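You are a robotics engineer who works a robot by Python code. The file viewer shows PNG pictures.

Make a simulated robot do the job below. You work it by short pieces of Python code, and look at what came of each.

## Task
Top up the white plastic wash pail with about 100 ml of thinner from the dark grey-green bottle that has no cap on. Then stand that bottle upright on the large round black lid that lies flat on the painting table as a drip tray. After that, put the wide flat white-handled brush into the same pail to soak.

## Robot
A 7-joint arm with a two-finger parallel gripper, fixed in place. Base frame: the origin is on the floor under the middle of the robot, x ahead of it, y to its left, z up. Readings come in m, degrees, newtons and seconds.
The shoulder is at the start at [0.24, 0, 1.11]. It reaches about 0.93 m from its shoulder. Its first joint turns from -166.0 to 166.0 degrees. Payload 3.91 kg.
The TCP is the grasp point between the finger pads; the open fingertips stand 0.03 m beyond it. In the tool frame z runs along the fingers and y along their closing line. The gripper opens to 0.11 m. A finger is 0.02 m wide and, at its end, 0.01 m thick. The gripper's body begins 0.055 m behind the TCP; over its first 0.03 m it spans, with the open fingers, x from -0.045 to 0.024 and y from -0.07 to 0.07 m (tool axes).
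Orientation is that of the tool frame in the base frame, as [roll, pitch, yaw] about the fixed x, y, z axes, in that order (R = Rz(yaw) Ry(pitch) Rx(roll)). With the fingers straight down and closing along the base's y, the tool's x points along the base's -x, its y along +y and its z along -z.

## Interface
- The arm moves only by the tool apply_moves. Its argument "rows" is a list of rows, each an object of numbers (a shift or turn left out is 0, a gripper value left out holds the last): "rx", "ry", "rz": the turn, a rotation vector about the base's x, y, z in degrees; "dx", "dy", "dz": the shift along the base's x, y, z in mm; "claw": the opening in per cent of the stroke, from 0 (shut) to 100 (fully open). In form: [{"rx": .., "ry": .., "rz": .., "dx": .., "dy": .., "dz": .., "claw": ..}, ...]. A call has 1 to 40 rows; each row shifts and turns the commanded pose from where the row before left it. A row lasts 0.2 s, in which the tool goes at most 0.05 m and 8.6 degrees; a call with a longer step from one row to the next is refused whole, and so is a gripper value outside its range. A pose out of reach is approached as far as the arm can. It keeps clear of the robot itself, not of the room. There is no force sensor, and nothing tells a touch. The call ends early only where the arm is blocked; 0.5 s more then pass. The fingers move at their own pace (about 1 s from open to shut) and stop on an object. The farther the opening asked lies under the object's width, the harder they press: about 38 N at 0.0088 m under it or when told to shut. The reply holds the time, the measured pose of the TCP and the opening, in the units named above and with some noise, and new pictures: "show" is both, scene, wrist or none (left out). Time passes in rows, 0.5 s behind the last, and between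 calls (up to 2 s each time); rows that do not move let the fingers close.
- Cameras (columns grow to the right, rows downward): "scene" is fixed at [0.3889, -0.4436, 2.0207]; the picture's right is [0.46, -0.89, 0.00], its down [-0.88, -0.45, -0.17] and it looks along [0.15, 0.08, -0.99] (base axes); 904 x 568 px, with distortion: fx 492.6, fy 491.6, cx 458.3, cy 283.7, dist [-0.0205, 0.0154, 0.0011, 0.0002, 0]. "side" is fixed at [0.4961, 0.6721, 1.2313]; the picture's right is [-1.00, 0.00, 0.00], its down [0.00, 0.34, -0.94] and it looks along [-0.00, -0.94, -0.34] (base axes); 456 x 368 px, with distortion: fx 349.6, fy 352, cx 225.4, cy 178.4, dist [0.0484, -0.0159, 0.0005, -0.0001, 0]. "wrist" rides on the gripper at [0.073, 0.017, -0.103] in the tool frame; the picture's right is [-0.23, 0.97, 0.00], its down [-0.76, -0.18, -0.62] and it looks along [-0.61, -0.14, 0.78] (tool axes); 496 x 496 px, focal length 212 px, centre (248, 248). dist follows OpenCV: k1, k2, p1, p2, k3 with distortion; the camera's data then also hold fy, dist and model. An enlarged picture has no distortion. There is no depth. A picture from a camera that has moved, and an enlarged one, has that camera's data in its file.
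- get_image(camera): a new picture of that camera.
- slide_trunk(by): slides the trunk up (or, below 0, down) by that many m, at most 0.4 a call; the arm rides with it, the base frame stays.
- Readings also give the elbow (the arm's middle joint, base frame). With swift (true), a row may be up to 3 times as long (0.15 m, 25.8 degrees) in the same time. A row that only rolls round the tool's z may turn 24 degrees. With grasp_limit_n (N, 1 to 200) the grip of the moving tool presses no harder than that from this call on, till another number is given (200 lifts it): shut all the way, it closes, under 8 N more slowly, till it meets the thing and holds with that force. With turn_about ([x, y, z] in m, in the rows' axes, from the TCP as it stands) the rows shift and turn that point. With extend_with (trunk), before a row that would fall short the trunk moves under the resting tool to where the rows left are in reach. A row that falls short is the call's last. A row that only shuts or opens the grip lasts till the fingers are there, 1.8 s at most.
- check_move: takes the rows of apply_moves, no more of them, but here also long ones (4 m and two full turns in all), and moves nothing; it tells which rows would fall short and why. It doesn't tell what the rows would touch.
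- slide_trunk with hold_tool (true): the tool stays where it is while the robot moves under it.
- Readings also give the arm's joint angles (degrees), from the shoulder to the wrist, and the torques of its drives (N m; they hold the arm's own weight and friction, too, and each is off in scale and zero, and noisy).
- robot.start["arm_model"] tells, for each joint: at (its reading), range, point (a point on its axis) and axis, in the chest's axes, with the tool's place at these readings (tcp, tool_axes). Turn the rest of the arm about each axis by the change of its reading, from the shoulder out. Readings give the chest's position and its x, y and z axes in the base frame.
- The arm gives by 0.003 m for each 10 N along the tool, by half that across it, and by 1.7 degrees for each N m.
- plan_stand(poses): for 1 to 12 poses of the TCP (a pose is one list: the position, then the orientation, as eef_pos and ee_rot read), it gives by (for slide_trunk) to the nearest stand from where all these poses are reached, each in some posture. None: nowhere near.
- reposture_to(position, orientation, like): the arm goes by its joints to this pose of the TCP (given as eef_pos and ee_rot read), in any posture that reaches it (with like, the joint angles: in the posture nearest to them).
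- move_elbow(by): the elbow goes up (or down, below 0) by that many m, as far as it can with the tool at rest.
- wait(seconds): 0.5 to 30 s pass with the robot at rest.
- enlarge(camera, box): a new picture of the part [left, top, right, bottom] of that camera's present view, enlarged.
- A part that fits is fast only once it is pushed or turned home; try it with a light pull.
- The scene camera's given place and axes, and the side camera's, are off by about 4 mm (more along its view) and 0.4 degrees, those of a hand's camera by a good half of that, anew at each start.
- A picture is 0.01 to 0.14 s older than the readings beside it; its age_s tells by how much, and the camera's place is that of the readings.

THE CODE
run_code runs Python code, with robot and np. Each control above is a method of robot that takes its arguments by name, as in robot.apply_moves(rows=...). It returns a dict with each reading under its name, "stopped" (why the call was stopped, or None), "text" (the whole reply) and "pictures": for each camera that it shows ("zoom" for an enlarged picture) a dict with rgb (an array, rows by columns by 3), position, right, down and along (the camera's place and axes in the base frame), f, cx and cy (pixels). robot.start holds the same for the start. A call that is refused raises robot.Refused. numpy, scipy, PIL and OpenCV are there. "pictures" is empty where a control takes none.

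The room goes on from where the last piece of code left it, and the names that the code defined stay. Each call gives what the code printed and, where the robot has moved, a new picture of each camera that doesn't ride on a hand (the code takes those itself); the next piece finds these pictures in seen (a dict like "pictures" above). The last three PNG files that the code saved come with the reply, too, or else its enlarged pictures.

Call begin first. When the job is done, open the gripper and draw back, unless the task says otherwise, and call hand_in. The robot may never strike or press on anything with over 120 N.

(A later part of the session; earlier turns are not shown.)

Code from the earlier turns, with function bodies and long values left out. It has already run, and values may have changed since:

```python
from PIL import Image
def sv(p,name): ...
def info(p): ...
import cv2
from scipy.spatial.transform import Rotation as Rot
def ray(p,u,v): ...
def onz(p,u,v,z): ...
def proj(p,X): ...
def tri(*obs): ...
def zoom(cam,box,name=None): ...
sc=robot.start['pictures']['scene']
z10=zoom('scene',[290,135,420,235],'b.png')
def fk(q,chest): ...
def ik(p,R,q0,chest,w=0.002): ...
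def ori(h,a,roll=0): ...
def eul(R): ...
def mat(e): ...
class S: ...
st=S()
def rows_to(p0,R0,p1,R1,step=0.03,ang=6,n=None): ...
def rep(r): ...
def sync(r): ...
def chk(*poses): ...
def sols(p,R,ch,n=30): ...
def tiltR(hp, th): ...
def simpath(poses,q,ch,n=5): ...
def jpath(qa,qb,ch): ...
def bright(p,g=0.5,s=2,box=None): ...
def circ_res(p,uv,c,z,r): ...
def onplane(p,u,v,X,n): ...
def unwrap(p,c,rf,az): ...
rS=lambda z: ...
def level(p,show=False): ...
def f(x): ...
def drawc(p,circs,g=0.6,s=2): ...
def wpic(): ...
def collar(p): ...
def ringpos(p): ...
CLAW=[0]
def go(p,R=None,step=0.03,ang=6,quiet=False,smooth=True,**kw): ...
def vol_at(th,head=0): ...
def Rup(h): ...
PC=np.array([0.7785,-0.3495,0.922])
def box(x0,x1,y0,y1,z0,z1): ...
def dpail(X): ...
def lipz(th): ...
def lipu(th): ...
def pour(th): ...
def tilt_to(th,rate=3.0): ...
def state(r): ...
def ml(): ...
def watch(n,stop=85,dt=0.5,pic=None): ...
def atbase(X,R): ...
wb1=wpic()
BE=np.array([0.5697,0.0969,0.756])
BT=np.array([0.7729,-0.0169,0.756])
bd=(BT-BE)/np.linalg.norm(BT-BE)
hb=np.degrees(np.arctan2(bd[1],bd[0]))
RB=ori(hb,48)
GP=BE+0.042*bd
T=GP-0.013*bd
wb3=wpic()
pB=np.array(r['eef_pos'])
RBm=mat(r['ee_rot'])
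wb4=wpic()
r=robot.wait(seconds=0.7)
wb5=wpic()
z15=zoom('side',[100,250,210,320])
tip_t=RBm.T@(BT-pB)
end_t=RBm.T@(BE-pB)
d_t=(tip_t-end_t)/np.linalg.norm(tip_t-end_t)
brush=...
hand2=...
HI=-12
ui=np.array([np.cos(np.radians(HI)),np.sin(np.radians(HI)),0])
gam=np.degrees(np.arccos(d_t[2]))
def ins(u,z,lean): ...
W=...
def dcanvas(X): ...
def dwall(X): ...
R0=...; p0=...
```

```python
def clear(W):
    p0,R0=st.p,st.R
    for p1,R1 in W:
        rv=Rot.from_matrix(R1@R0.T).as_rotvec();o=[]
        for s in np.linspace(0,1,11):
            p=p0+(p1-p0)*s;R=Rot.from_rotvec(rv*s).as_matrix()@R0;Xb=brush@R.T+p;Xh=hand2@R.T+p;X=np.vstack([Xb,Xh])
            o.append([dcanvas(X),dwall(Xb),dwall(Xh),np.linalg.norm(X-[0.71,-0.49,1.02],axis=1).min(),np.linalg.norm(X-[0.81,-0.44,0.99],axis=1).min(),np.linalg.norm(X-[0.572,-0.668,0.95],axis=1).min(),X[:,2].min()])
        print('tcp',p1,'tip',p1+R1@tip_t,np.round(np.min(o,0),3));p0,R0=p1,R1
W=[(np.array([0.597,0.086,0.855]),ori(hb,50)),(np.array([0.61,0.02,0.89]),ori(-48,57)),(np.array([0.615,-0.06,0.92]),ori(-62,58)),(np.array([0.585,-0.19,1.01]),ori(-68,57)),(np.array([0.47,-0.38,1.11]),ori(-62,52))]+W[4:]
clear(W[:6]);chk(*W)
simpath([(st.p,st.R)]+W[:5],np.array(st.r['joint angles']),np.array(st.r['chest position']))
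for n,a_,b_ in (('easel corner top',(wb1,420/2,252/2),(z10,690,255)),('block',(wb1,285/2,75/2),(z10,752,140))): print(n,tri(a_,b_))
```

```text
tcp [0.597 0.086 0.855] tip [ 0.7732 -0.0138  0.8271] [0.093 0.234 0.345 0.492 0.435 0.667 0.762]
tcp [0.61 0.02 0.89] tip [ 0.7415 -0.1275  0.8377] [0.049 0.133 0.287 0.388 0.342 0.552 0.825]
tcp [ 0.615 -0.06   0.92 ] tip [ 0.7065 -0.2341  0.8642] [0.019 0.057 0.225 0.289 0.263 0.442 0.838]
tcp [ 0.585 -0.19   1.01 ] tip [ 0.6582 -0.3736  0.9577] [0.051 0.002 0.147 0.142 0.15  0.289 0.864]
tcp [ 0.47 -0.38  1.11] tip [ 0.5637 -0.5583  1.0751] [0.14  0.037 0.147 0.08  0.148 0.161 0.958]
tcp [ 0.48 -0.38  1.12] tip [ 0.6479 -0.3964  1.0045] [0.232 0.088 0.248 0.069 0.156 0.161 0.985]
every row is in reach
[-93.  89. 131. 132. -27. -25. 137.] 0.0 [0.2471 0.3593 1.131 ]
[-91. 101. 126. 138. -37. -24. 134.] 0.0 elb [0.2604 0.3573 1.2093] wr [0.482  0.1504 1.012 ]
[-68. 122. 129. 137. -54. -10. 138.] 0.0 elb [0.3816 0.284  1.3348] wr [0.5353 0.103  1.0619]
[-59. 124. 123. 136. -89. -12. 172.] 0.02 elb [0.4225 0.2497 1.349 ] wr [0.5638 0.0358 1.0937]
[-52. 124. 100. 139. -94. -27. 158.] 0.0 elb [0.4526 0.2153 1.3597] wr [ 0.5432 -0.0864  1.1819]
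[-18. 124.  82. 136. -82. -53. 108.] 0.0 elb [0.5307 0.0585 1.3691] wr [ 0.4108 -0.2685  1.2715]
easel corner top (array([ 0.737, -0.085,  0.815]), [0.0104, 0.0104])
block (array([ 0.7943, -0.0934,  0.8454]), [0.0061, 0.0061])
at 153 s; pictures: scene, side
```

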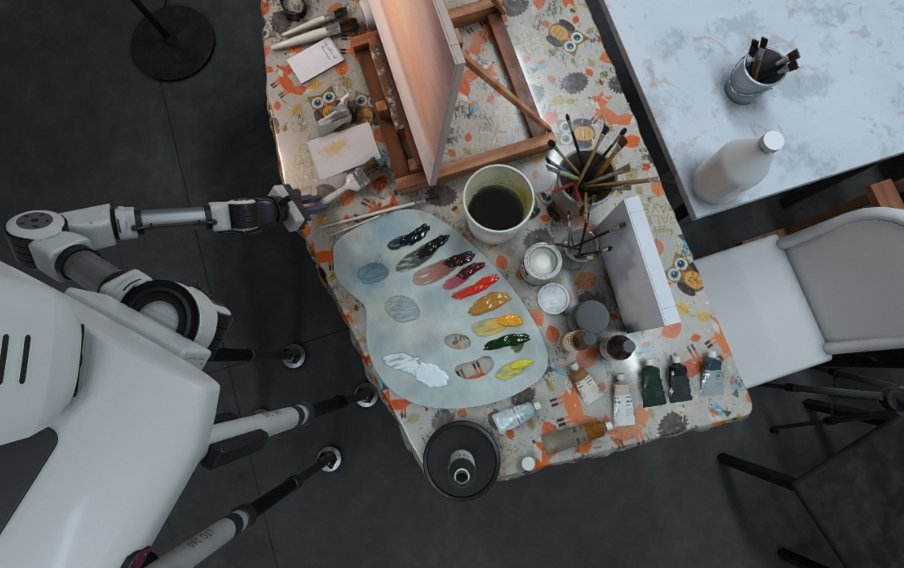

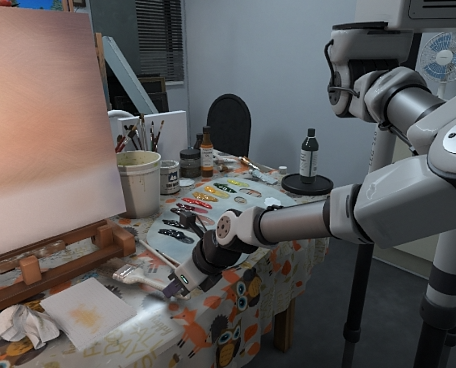

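```python
W=[(np.array([0.597,0.086,0.85]),ori(hb,50)),(np.array([0.61,0.05,0.93]),ori(-30,63,-20)),(np.array([0.62,0.02,0.985]),ori(-28,67,-80)),(np.array([0.625,-0.02,1.01]),ori(-25,65,-140)),(np.array([0.635,-0.10,1.04]),ori(-20,58,-180)),
   (np.array([0.62,-0.30,1.15]),ori(-15,42,-180)),ins(0.015,0.965,15),ins(0.025,0.89,18),ins(0.045,0.80,20),ins(0.045,0.757,20)]
clear(W);chk(*W)
simpath([(st.p,st.R)]+W,np.array(st.r['joint angles']),np.array(st.r['chest position']))
```

```text
tcp [0.597 0.086 0.85 ] tip [ 0.7732 -0.0138  0.8221] [0.093 0.234 0.345 0.494 0.437 0.668 0.762]
tcp [0.61 0.05 0.93] tip [ 0.7923 -0.0021  0.8537] [0.095 0.234 0.308 0.492 0.43  0.662 0.82 ]
tcp [0.62  0.02  0.985] tip [0.7557 0.1007 0.8552] [0.095 0.24  0.282 0.454 0.43  0.631 0.844]
tcp [ 0.625 -0.02   1.01 ] tip [0.6348 0.0736 0.8285] [0.188 0.265 0.265 0.437 0.426 0.597 0.82 ]
tcp [ 0.635 -0.1    1.04 ] tip [ 0.6014 -0.0868  0.8388] [0.14  0.191 0.191 0.346 0.344 0.526 0.82 ]
tcp [ 0.62 -0.3   1.15] tip [ 0.6403 -0.3045  0.9466] [0.118 0.066 0.177 0.174 0.207 0.34  0.839]
tcp [ 0.7206 -0.3381  1.1555] tip [ 0.7932 -0.3526  0.965 ] [0.093 0.03  0.202 0.125 0.066 0.337 0.947]
tcp [ 0.7207 -0.3382  1.0764] tip [ 0.803  -0.3547  0.89  ] [0.093 0.036 0.13  0.124 0.066 0.311 0.89 ]
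tcp [ 0.7339 -0.341   0.9834] tip [ 0.8225 -0.3589  0.8   ] [0.093 0.014 0.054 0.094 0.075 0.286 0.8  ]
tcp [ 0.7339 -0.341   0.9404] tip [ 0.8225 -0.3589  0.757 ] [0.093 0.01  0.015 0.091 0.08  0.284 0.757]
every row is in reach
[-93.  89. 131. 132. -27. -25. 137.] 0.0 [0.2471 0.3593 1.131 ]
[-91. 100. 126. 138. -36. -24. 134.] 0.0 elb [0.2604 0.358  1.2036] wr [0.482  0.1504 1.007 ]
[-81. 116. 112. 140. -72. -34. 122.] 0.0 elb [0.3226 0.32   1.3081] wr [0.5294 0.0966 1.1126]
[-79. 116.  98. 139. -87. -46.  64.] 0.0 elb [0.3358 0.3121 1.3169] wr [0.5493 0.0576 1.1737]
[-74. 116.  93. 140. -85. -50.  -8.] 0.0 elb [0.3614 0.3019 1.319 ] wr [0.5465 0.0166 1.1958]
[-61. 114.  88. 141. -75. -59. -72.] 0.0 elb [0.4286 0.2697 1.3107] wr [ 0.533  -0.0628  1.2139]
[ -24.  124.   83.  130.  -72.  -78. -101.] 0.0 elb [0.5233 0.0883 1.3686] wr [ 0.4729 -0.2605  1.2872]
[ -15.  122.   96.  118.  -50.  -76. -105.] 0.0 elb [0.5453 0.0469 1.35  ] wr [ 0.5413 -0.3     1.2474]
[ -11.  115.  107.  120.  -37.  -80. -114.] 0.0 elb [0.57   0.0294 1.3063] wr [ 0.537  -0.2991  1.1585]
[  -6.  105.  118.  116.  -23.  -81. -120.] 0.0 elb [0.5918 0.0068 1.2432] wr [ 0.5475 -0.3013  1.0589]
[  -5.  101.  122.  113.  -19.  -82. -122.] 0.0 elb [ 0.5972 -0.0027  1.2139] wr [ 0.5475 -0.3013  1.0159]
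at 153 s; pictures: scene, side
```

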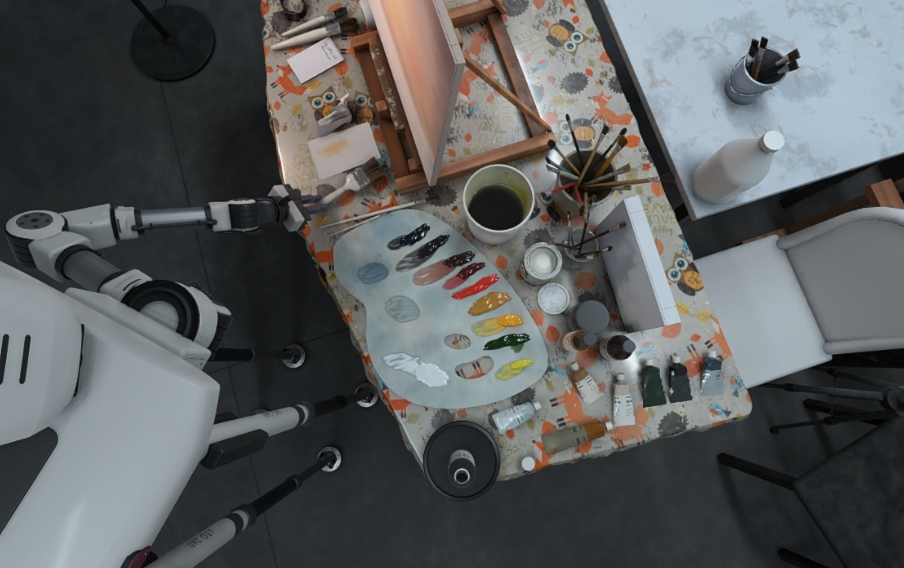

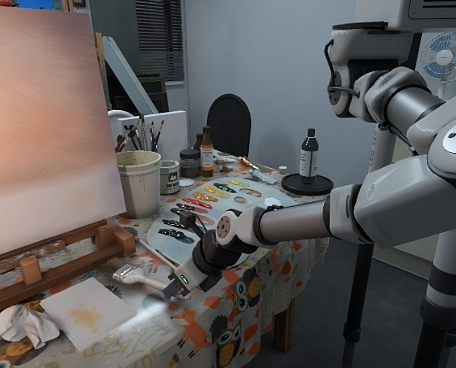

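```python
W[1]=(np.array([0.61,0.055,0.94]),ori(-30,64,-20))
W[5]=(np.array([0.62,-0.30,1.17]),ori(-15,42,-180))
go(*W[0],step=0.015);i0=wpic()
go(*W[1],step=0.02,ang=5);i1=wpic()
go(*W[2],step=0.02,ang=6);go(*W[3],step=0.02,ang=6);go(*W[4],step=0.02,ang=6);i2=wpic()
Image.fromarray(np.hstack([bright(i,0.8,1) for i in (i0,i1,i2)])).save('a.png')
```

```text
t 154.8 pos [0.5955, 0.0835, 0.8493] rot [180.0, -40.1, -28.8] w 0.0189 q [-91.3, 99.5, 126.1, 138.3, -34.6, -24.9, 132.7] elb [0.2597, 0.3565, 1.2024] chest 1.1635 stop None
  err mm [-1.5 -2.5 -0.7] deg [-0.05 -0.09  0.45]
t 156.7 pos [0.6087, 0.0533, 0.9396] rot [170.4, -24.2, -7.9] w 0.0189 q [-85.0, 109.2, 105.2, 140.5, -76.9, -42.4, 128.7] elb [0.3023, 0.3398, 1.272] chest 1.1615 stop None
  err mm [-1.3 -1.7 -0.4] deg [-0.1   0.14  0.  ]
t 159.7 pos [0.6183, 0.018, 0.9834] rot [157.4, -3.9, 52.6] w 0.0189 q [-80.3, 103.4, 92.5, 139.9, -83.5, -58.9, 64.5] elb [0.3311, 0.34, 1.242] chest 1.1613 stop None
  err mm [-1.7 -2.  -1.6] deg [ 0.06  0.06 -0.17]
t 162.7 pos [0.6237, -0.0216, 1.0102] rot [163.6, 19.4, 112.3] w 0.0189 q [-74.7, 102.9, 86.5, 140.6, -83.3, -63.4, -5.9] elb [0.3677, 0.3289, 1.2391] chest 1.1541 stop None
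  err mm [-1.3 -1.6  0.2] deg [-0.57  0.06  0.  ]
t 165.2 pos [0.6339, -0.1003, 1.0415] rot [-179.6, 32.4, 160.0] w 0.0189 q [-60.3, 101.3, 82.9, 141.8, -72.9, -71.0, -67.8] elb [0.4442, 0.29, 1.2348] chest 1.1612 stop None
  err mm [-1.1 -0.3  1.5] deg [-0.45 -0.26 -0.21]
at 165 s; pictures: scene, side, a.png
```

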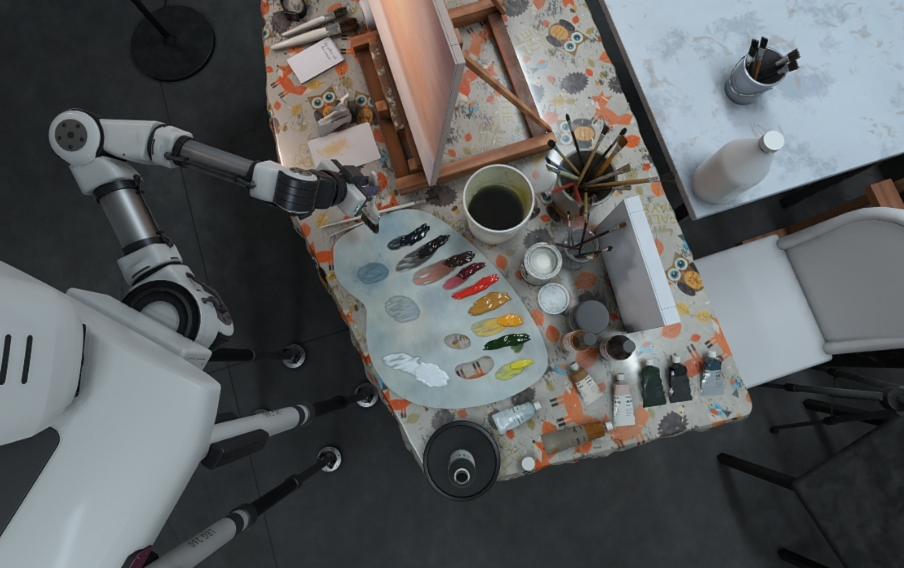

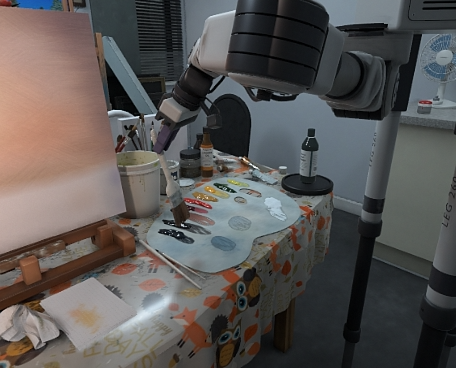

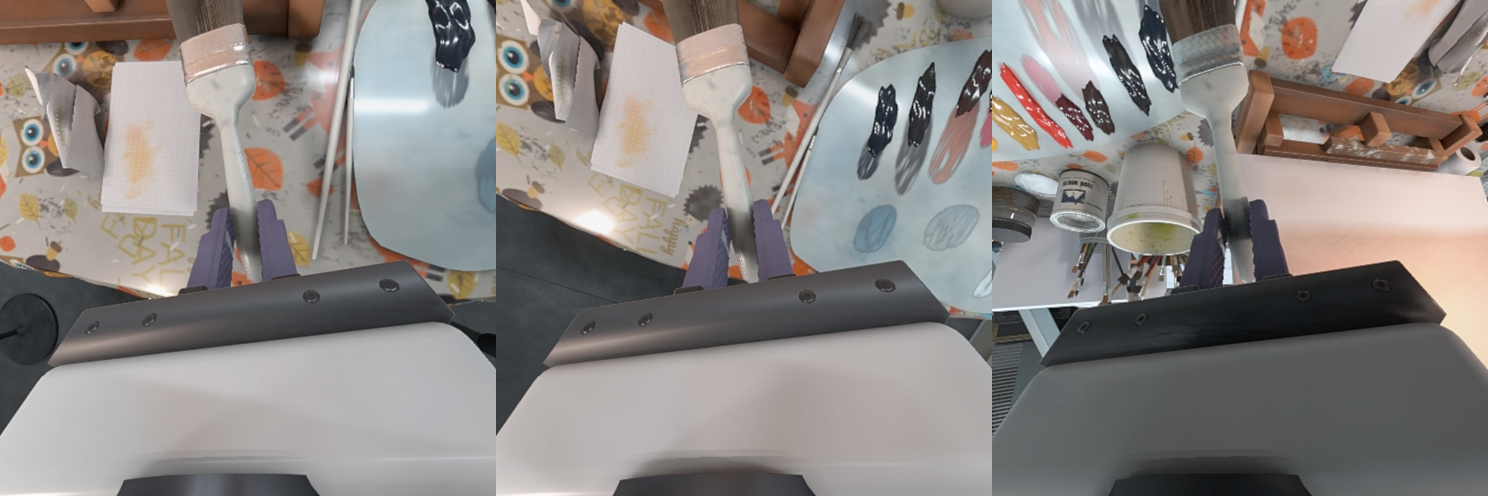

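```python
go(*W[5],step=0.025);go(*W[6],step=0.02)
r=robot.move_elbow(by=0.1);rep(r)
def mark(p,pts,g=0.7,s=1):
    im=bright(p,g,s).copy()
    for x in proj(p,np.array(pts)): cv2.circle(im,(int(round(x[0]*s)),int(round(x[1]*s))),3,(255,0,0),-1)
    return im
def bpts(r):
    R=mat(r['ee_rot']);p=np.array(r['eef_pos']);return [p+R@x for x in (tip_t+[0,0.028,0],tip_t-[0,0.028,0],end_t)]
print(bpts(r))
Image.fromarray(mark(zoom('scene',[420,140,570,280]),bpts(r))).save('a.png')
Image.fromarray(mark(zoom('side',[90,60,220,190]),bpts(r),s=2)).save('b.png')
Image.fromarray(bright(wpic(),0.7,2)).save('c.png')
```

```text
t 168.0 pos [0.619, -0.3019, 1.1699] rot [-179.7, 48.3, 165.0] w 0.0189 q [-21.1, 110.2, 73.9, 128.2, -67.4, -93.0, -93.7] elb [0.5658, 0.0889, 1.2949] chest 1.1597 stop None
  err mm [-1.  -1.9 -0.1] deg [-0.27 -0.24 -0.22]
t 170.0 pos [0.7212, -0.34, 1.1553] rot [-179.7, 63.7, 168.2] w 0.0189 q [-15.5, 105.9, 86.0, 117.5, -42.2, -88.1, -93.6] elb [0.5824, 0.0586, 1.2611] chest 1.1595 stop None
  err mm [ 0.6 -1.9 -0.2] deg [-0.19 -0.26 -0.07]
t 171.1 pos [0.721, -0.3397, 1.155] rot [-179.5, 63.5, 168.3] w 0.0189 q [-15.1, 123.5, 96.9, 117.6, -51.4, -75.2, -105.7] elb [0.5419, 0.0426, 1.3537] chest 1.1594 stop None
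[array([ 0.7996, -0.3278,  0.9645]), array([ 0.7879, -0.3825,  0.9647]), array([ 0.7343, -0.3428,  1.1895])]
at 171 s; pictures: scene, side, a.png, b.png, c.png
```

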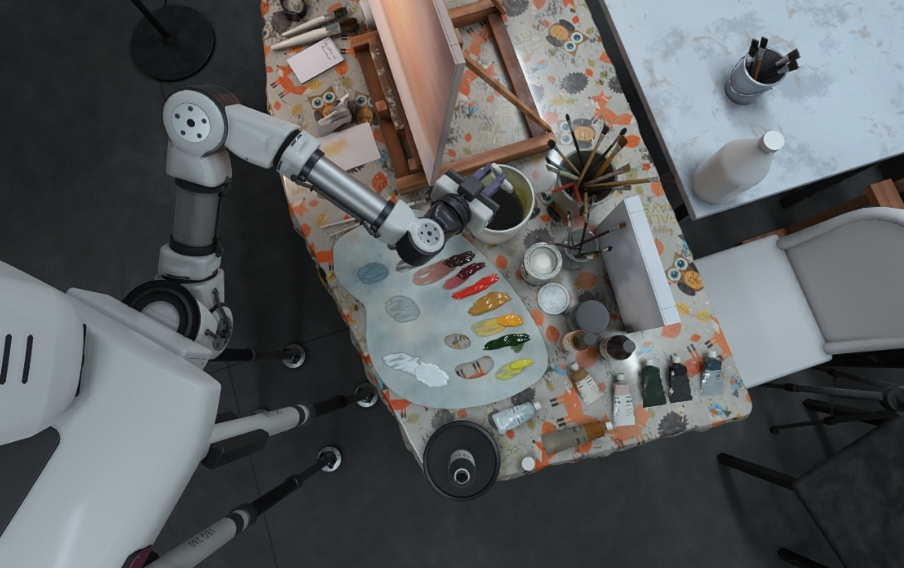

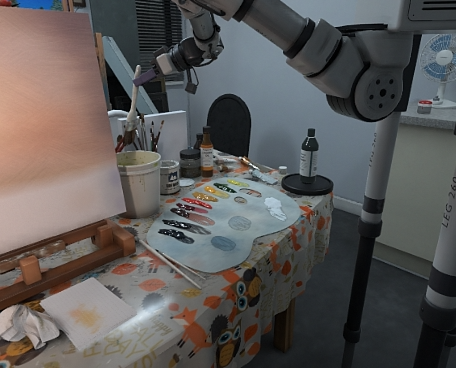

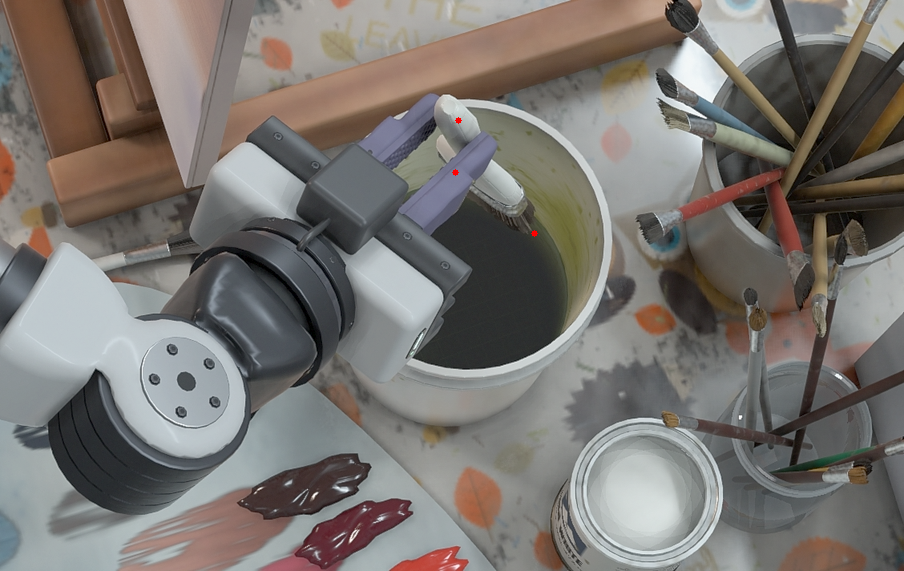

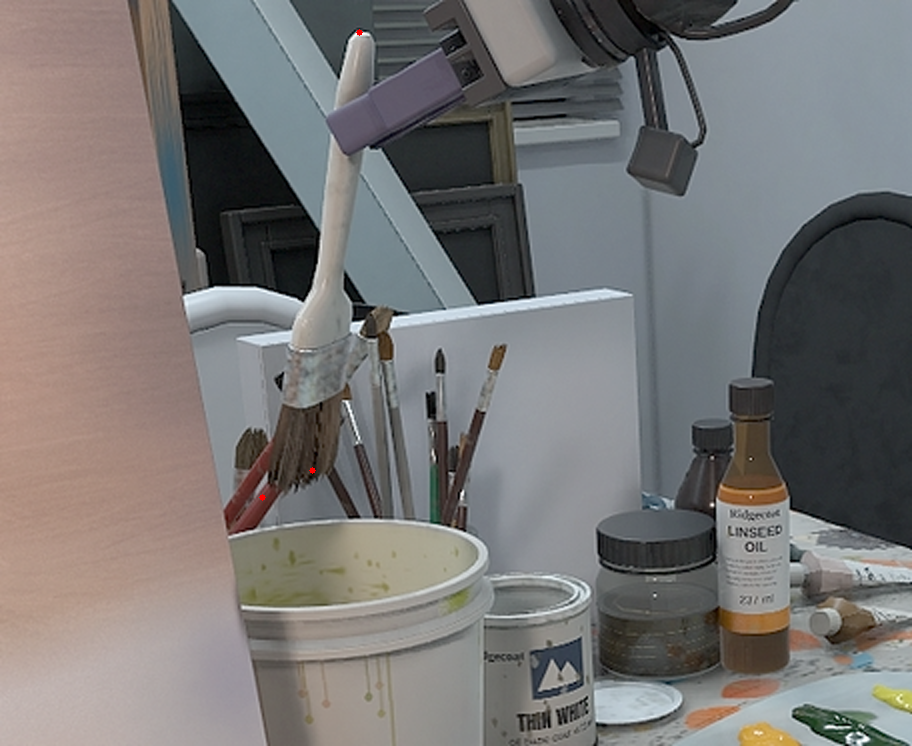

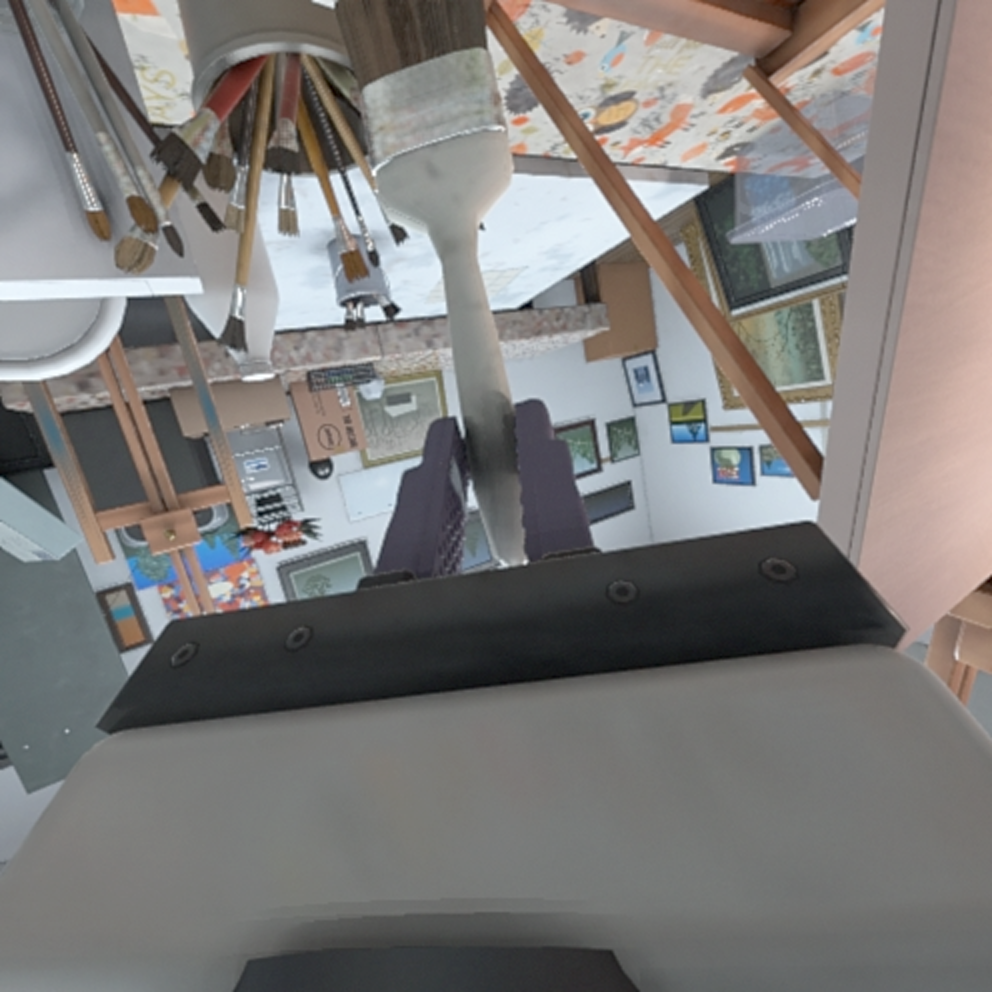

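```python
go(*ins(0.025,0.89,18),step=0.018);go(*ins(0.04,0.80,20),step=0.015)
def ferr(p): return p['rgb'].astype(float).mean(2)
ref=None;ims=[]
for z in (0.775,0.767,0.762,0.758,0.755):
    go(*ins(0.04,z,20),step=0.008,quiet=True);r=robot.wait(seconds=0.5)
    tp=np.array(r['eef_pos'])+mat(r['ee_rot'])@tip_t;print(z,tp,r['joint torques'],r['width'])
    tq=np.array(r['joint torques'])
    if ref is None: ref=tq
    elif abs(tq[2]-ref[2])>1.5 or abs(tq[1]-ref[1])>2.2: print('touch');break
Image.fromarray(mark(zoom('scene',[420,140,570,280]),bpts(r))).save('a.png')
Image.fromarray(mark(zoom('side',[100,110,220,225]),bpts(r),s=2)).save('b.png')
Image.fromarray(bright(wpic(),0.7,2)).save('c.png')
```

```text
t 172.9 pos [0.7198, -0.3399, 1.0769] rot [-179.5, 66.4, 168.4] w 0.0189 q [-13.8, 103.7, 98.2, 120.0, -31.5, -86.4, -103.7] elb [0.5926, 0.0508, 1.2398] chest 1.1594 stop None
  err mm [-0.9 -1.7  0.5] deg [-0.2   0.04 -0.06]
t 175.0 pos [0.7286, -0.3406, 0.984] rot [-179.5, 68.5, 168.4] w 0.0191 q [-10.4, 96.1, 109.8, 116.7, -18.0, -85.9, -110.5] elb [0.5974, 0.0322, 1.1859] chest 1.1605 stop None
  err mm [-0.4 -0.7  0.6] deg [-0.2  -0.06 -0.07]
0.775 [ 0.8169 -0.3584  0.7752] [0.56, 13.98, -9.24, 0.41, 1.08, -0.41, -0.1] 0.0191
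0.767 [ 0.8175 -0.36    0.7656] [0.48, 14.41, -9.25, 0.77, 1.06, -0.4, -0.1] 0.0191
0.762 [ 0.8176 -0.3607  0.7629] [0.32, 13.19, -8.01, 0.87, 0.58, -0.21, -0.17] 0.0191
0.758 [ 0.8191 -0.3618  0.7624] [-0.25, 11.3, -5.77, 0.37, -0.65, 0.29, -0.12] 0.0191
touch
at 180 s; pictures: scene, side, a.png, b.png, c.png
```

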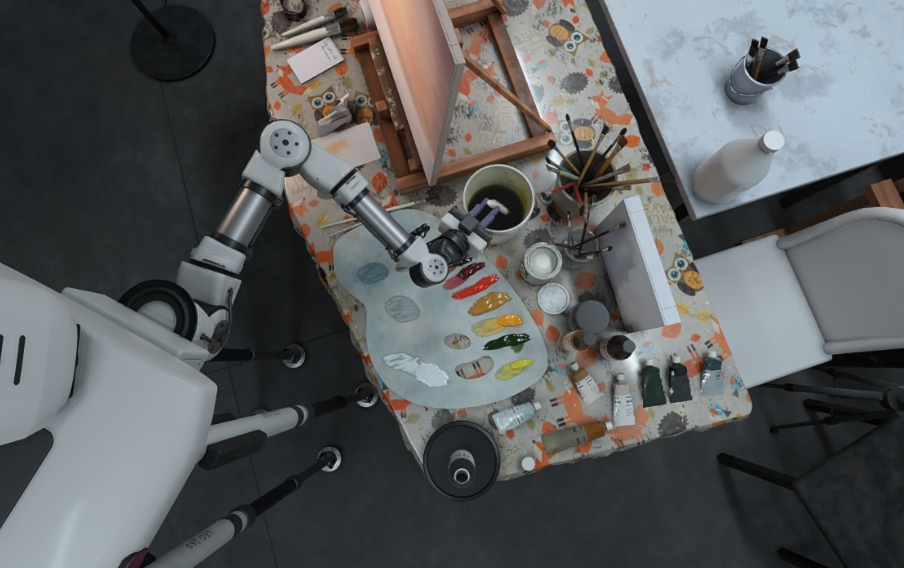

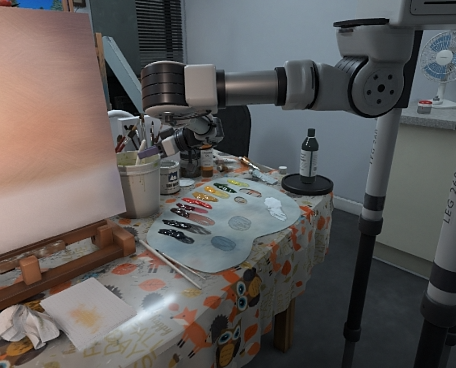

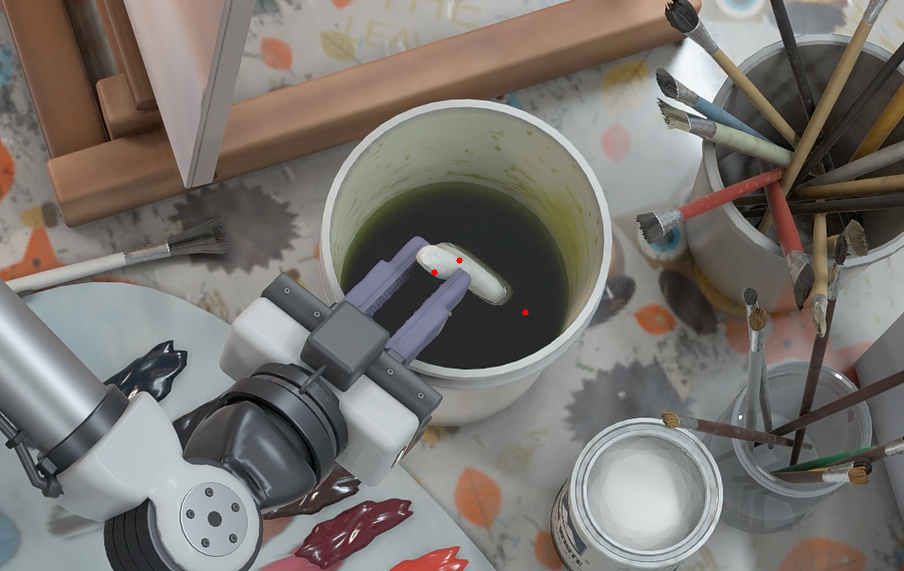

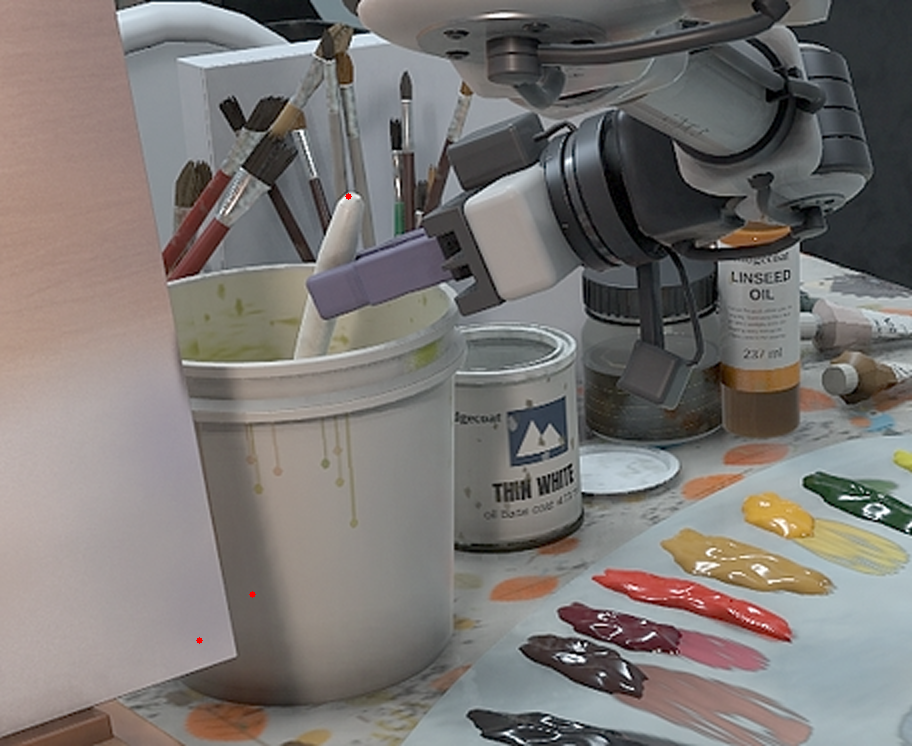

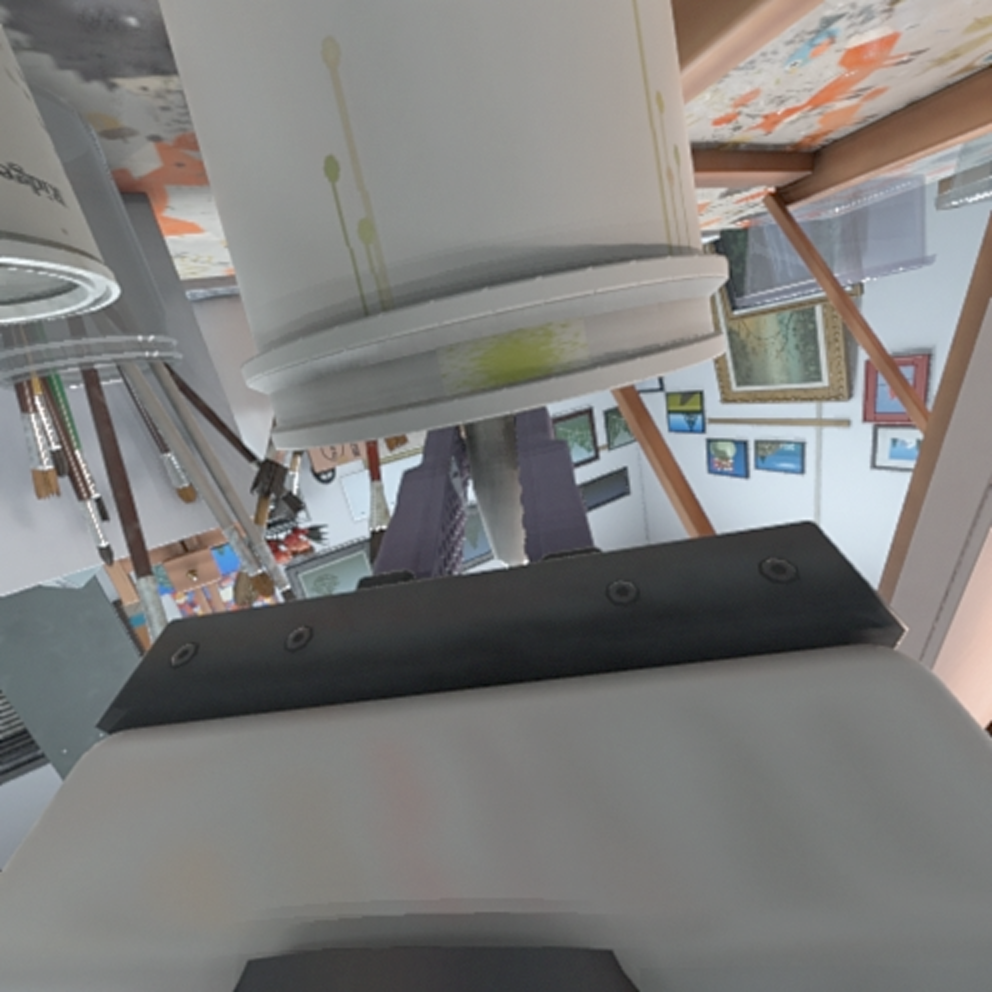

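```python
go(*ins(0.041,0.7635,20),step=0.004,quiet=True)
go(*ins(0.041,0.7635,24),step=0.004,ang=1.5);r=robot.wait(seconds=0.5);print(r['joint torques'],np.array(r['eef_pos'])+mat(r['ee_rot'])@tip_t)
CLAW[0]=36
r=robot.apply_moves(rows=[dict(claw=36)]);r=robot.wait(seconds=1.5);rep(r)
zoom('scene',[420,140,570,280],'a.png')
Image.fromarray(bright(zoom('side',[100,110,220,225]),0.7,2)).save('b.png')
Image.fromarray(bright(wpic(),0.7,2)).save('c.png')
```

```text
t 182.4 pos [0.719, -0.338, 0.94] rot [-179.8, 72.5, 168.1] w 0.0191 q [-8.4, 91.3, 116.4, 115.6, -8.0, -89.0, -115.2] elb [0.6, 0.0231, 1.1566] chest 1.1628 stop None
  err mm [ 1.3 -0.5 -0.1] deg [-0.08 -0.08 -0.09]
[0.41, 14.28, -9.08, 1.03, 0.94, -0.37, -0.12] [ 0.8202 -0.359   0.7636]
t 185.2 pos [0.7188, -0.3378, 0.9401] rot [-179.7, 72.5, 168.1] w 0.0392 q [-8.4, 91.3, 116.3, 115.6, -8.1, -89.1, -115.2] elb [0.6, 0.0231, 1.1566] chest 1.1628 stop None
at 185 s; pictures: scene, side, a.png, b.png, c.png
```

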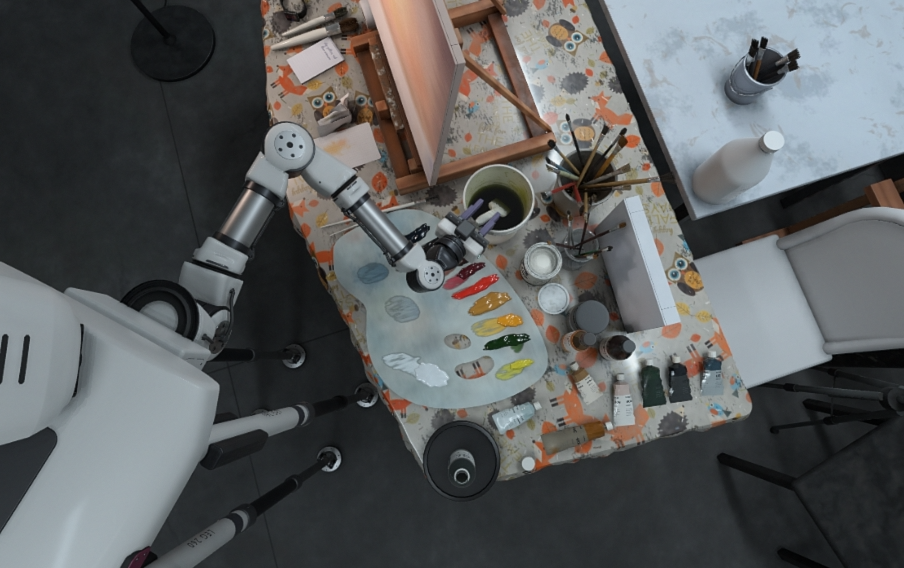

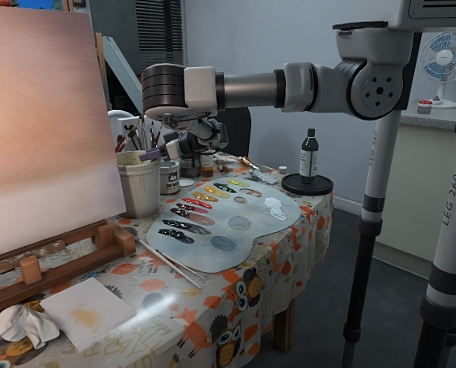

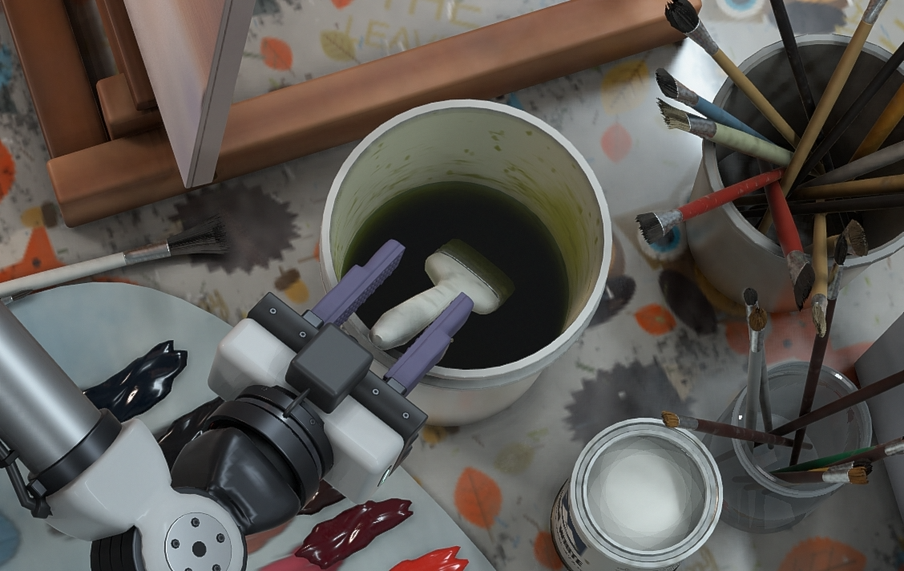

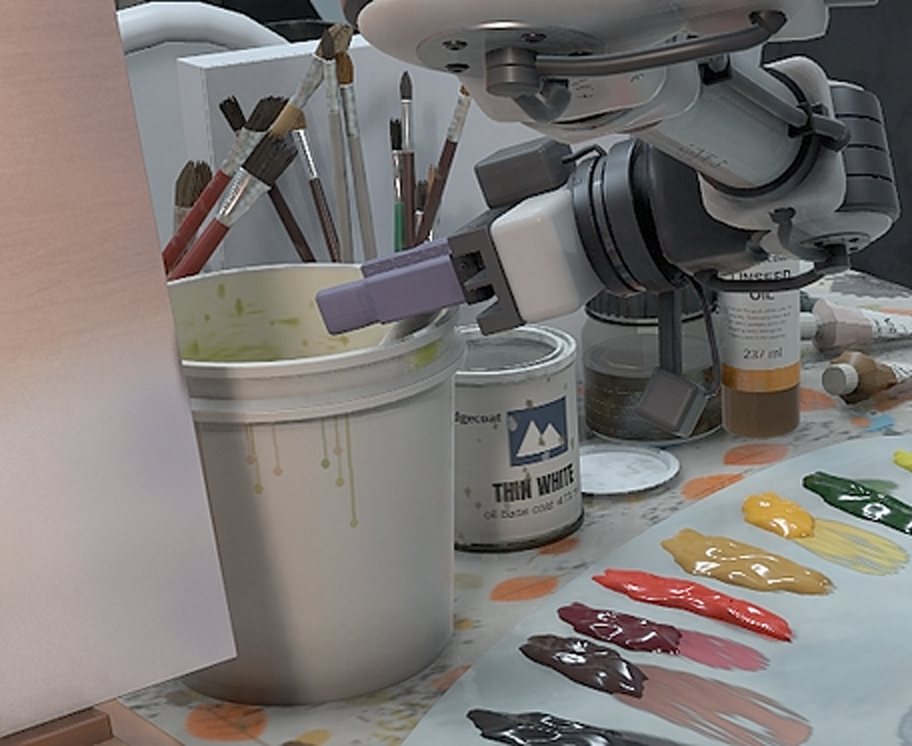

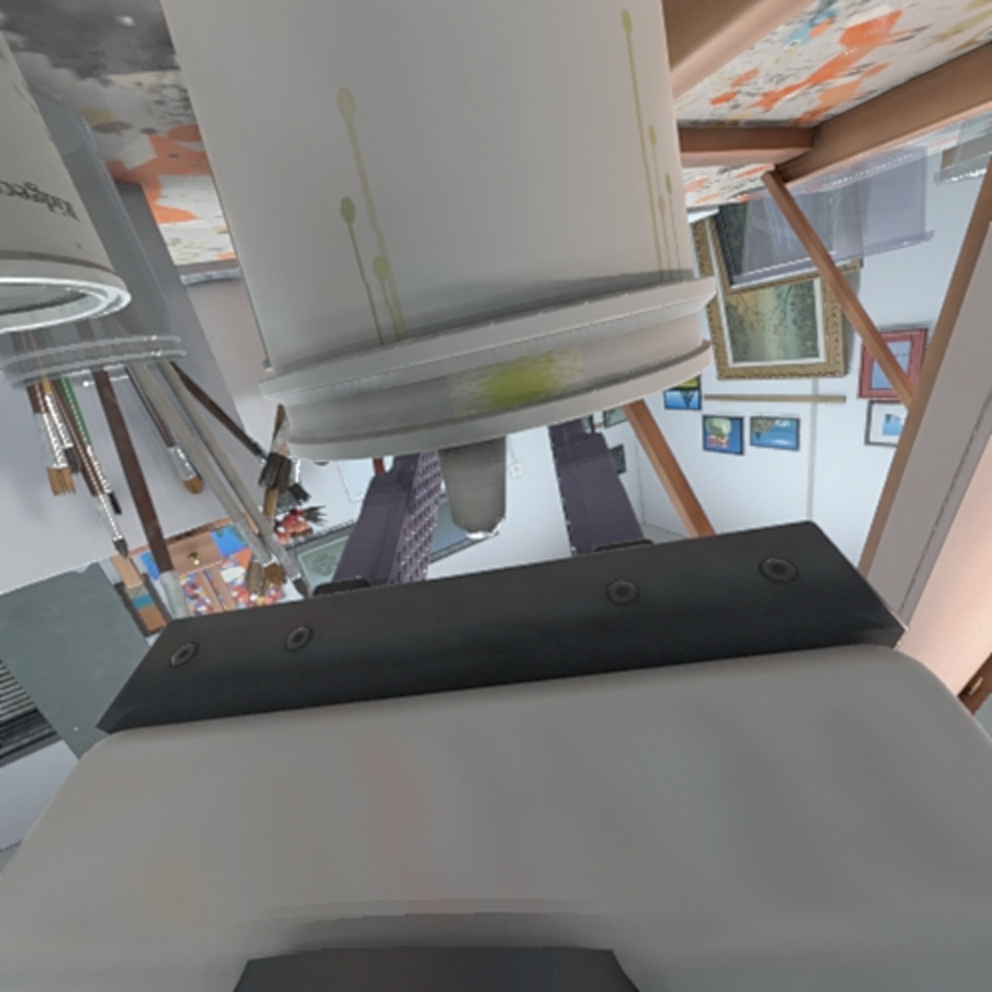

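```python
CLAW[0]=65
r=robot.apply_moves(rows=[dict(claw=65)])
go(st.p+[0,0,0.07]-0.012*ui,step=0.012)
CLAW[0]=100
F=(np.array([0.56,-0.36,1.15]),ori(-25,35,-180));chk(F)
go(*F,step=0.025)
r=robot.wait(seconds=3);rep(r)
fs=robot.get_image(camera='scene')['pictures']['scene']
d=np.abs(cv2.GaussianBlur(fs['rgb'],(3,3),0).astype(int)-cv2.GaussianBlur(sc['rgb'],(3,3),0).astype(int)).max(2)
Image.fromarray(np.clip(d*4,0,255).astype(np.uint8)).save('a.png')
zoom('scene',[410,140,700,510],'b.png')
Image.fromarray(bright(zoom('side',[100,100,345,250]),0.8,2)).save('c.png')
m=ml();print(m[0],m[1])
```

```text
t 188.1 pos [0.7039, -0.3362, 1.0105] rot [-179.8, 72.6, 168.0] w 0.0712 q [-10.7, 97.3, 108.9, 121.7, -15.5, -91.5, -111.5] elb [0.5967, 0.032, 1.1947] chest 1.1623 stop None
  err mm [-2.1 -1.2  0.4] deg [-0.1  -0.18 -0.19]
every row is in reach
t 190.6 pos [0.5565, -0.3611, 1.1485] rot [-179.5, 55.5, 155.4] w 0.11 q [-9.7, 106.3, 77.4, 133.4, -55.6, -97.0, -98.0] elb [0.5831, 0.0261, 1.2683] chest 1.1601 stop None
  err mm [-3.5 -1.1 -1.5] deg [-0.47 -0.33 -0.01]
t 193.6 pos [0.5568, -0.3611, 1.1483] rot [-179.6, 55.5, 155.5] w 0.11 q [-9.7, 106.3, 77.5, 133.4, -55.5, -97.0, -98.0] elb [0.5831, 0.0261, 1.2683] chest 1.16 stop None
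154.28369555172824 [ 9.54  9.72  9.61  9.72  9.71  9.86  9.67  9.64 10.7 ]
at 194 s; pictures: scene, side, a.png, b.png, c.png
```

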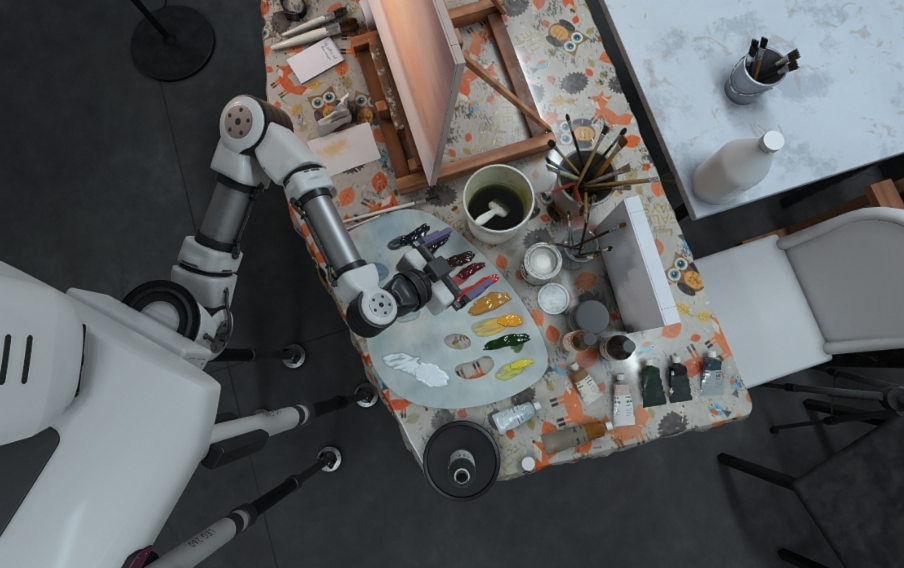

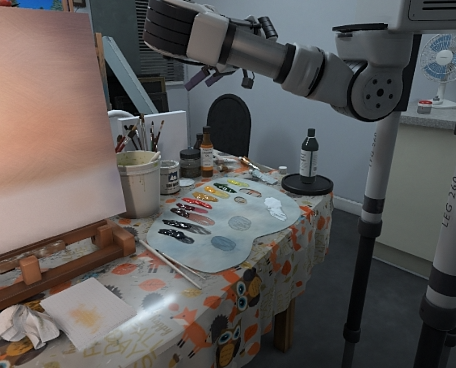

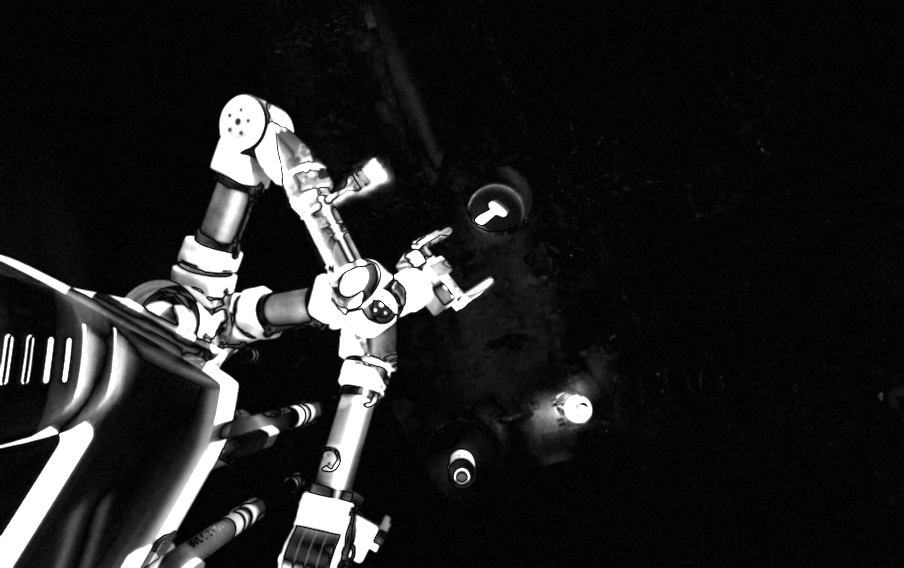

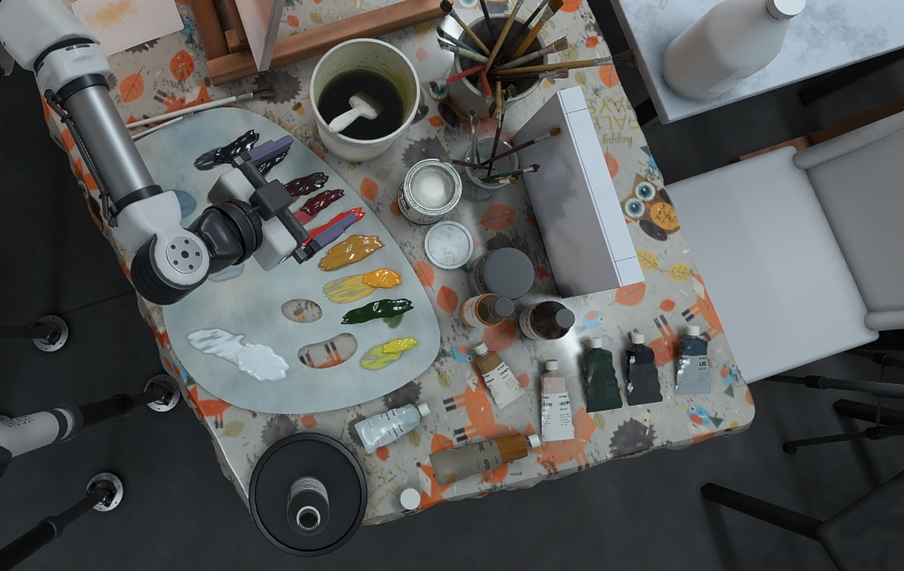

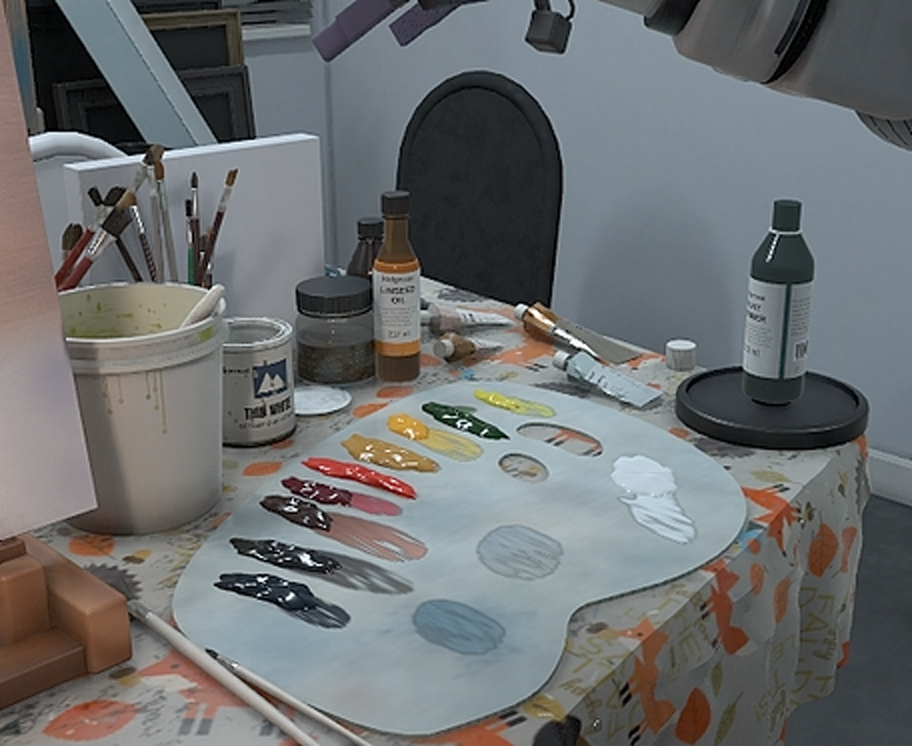

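Request:
hand_in()

```text
Handed in.
```

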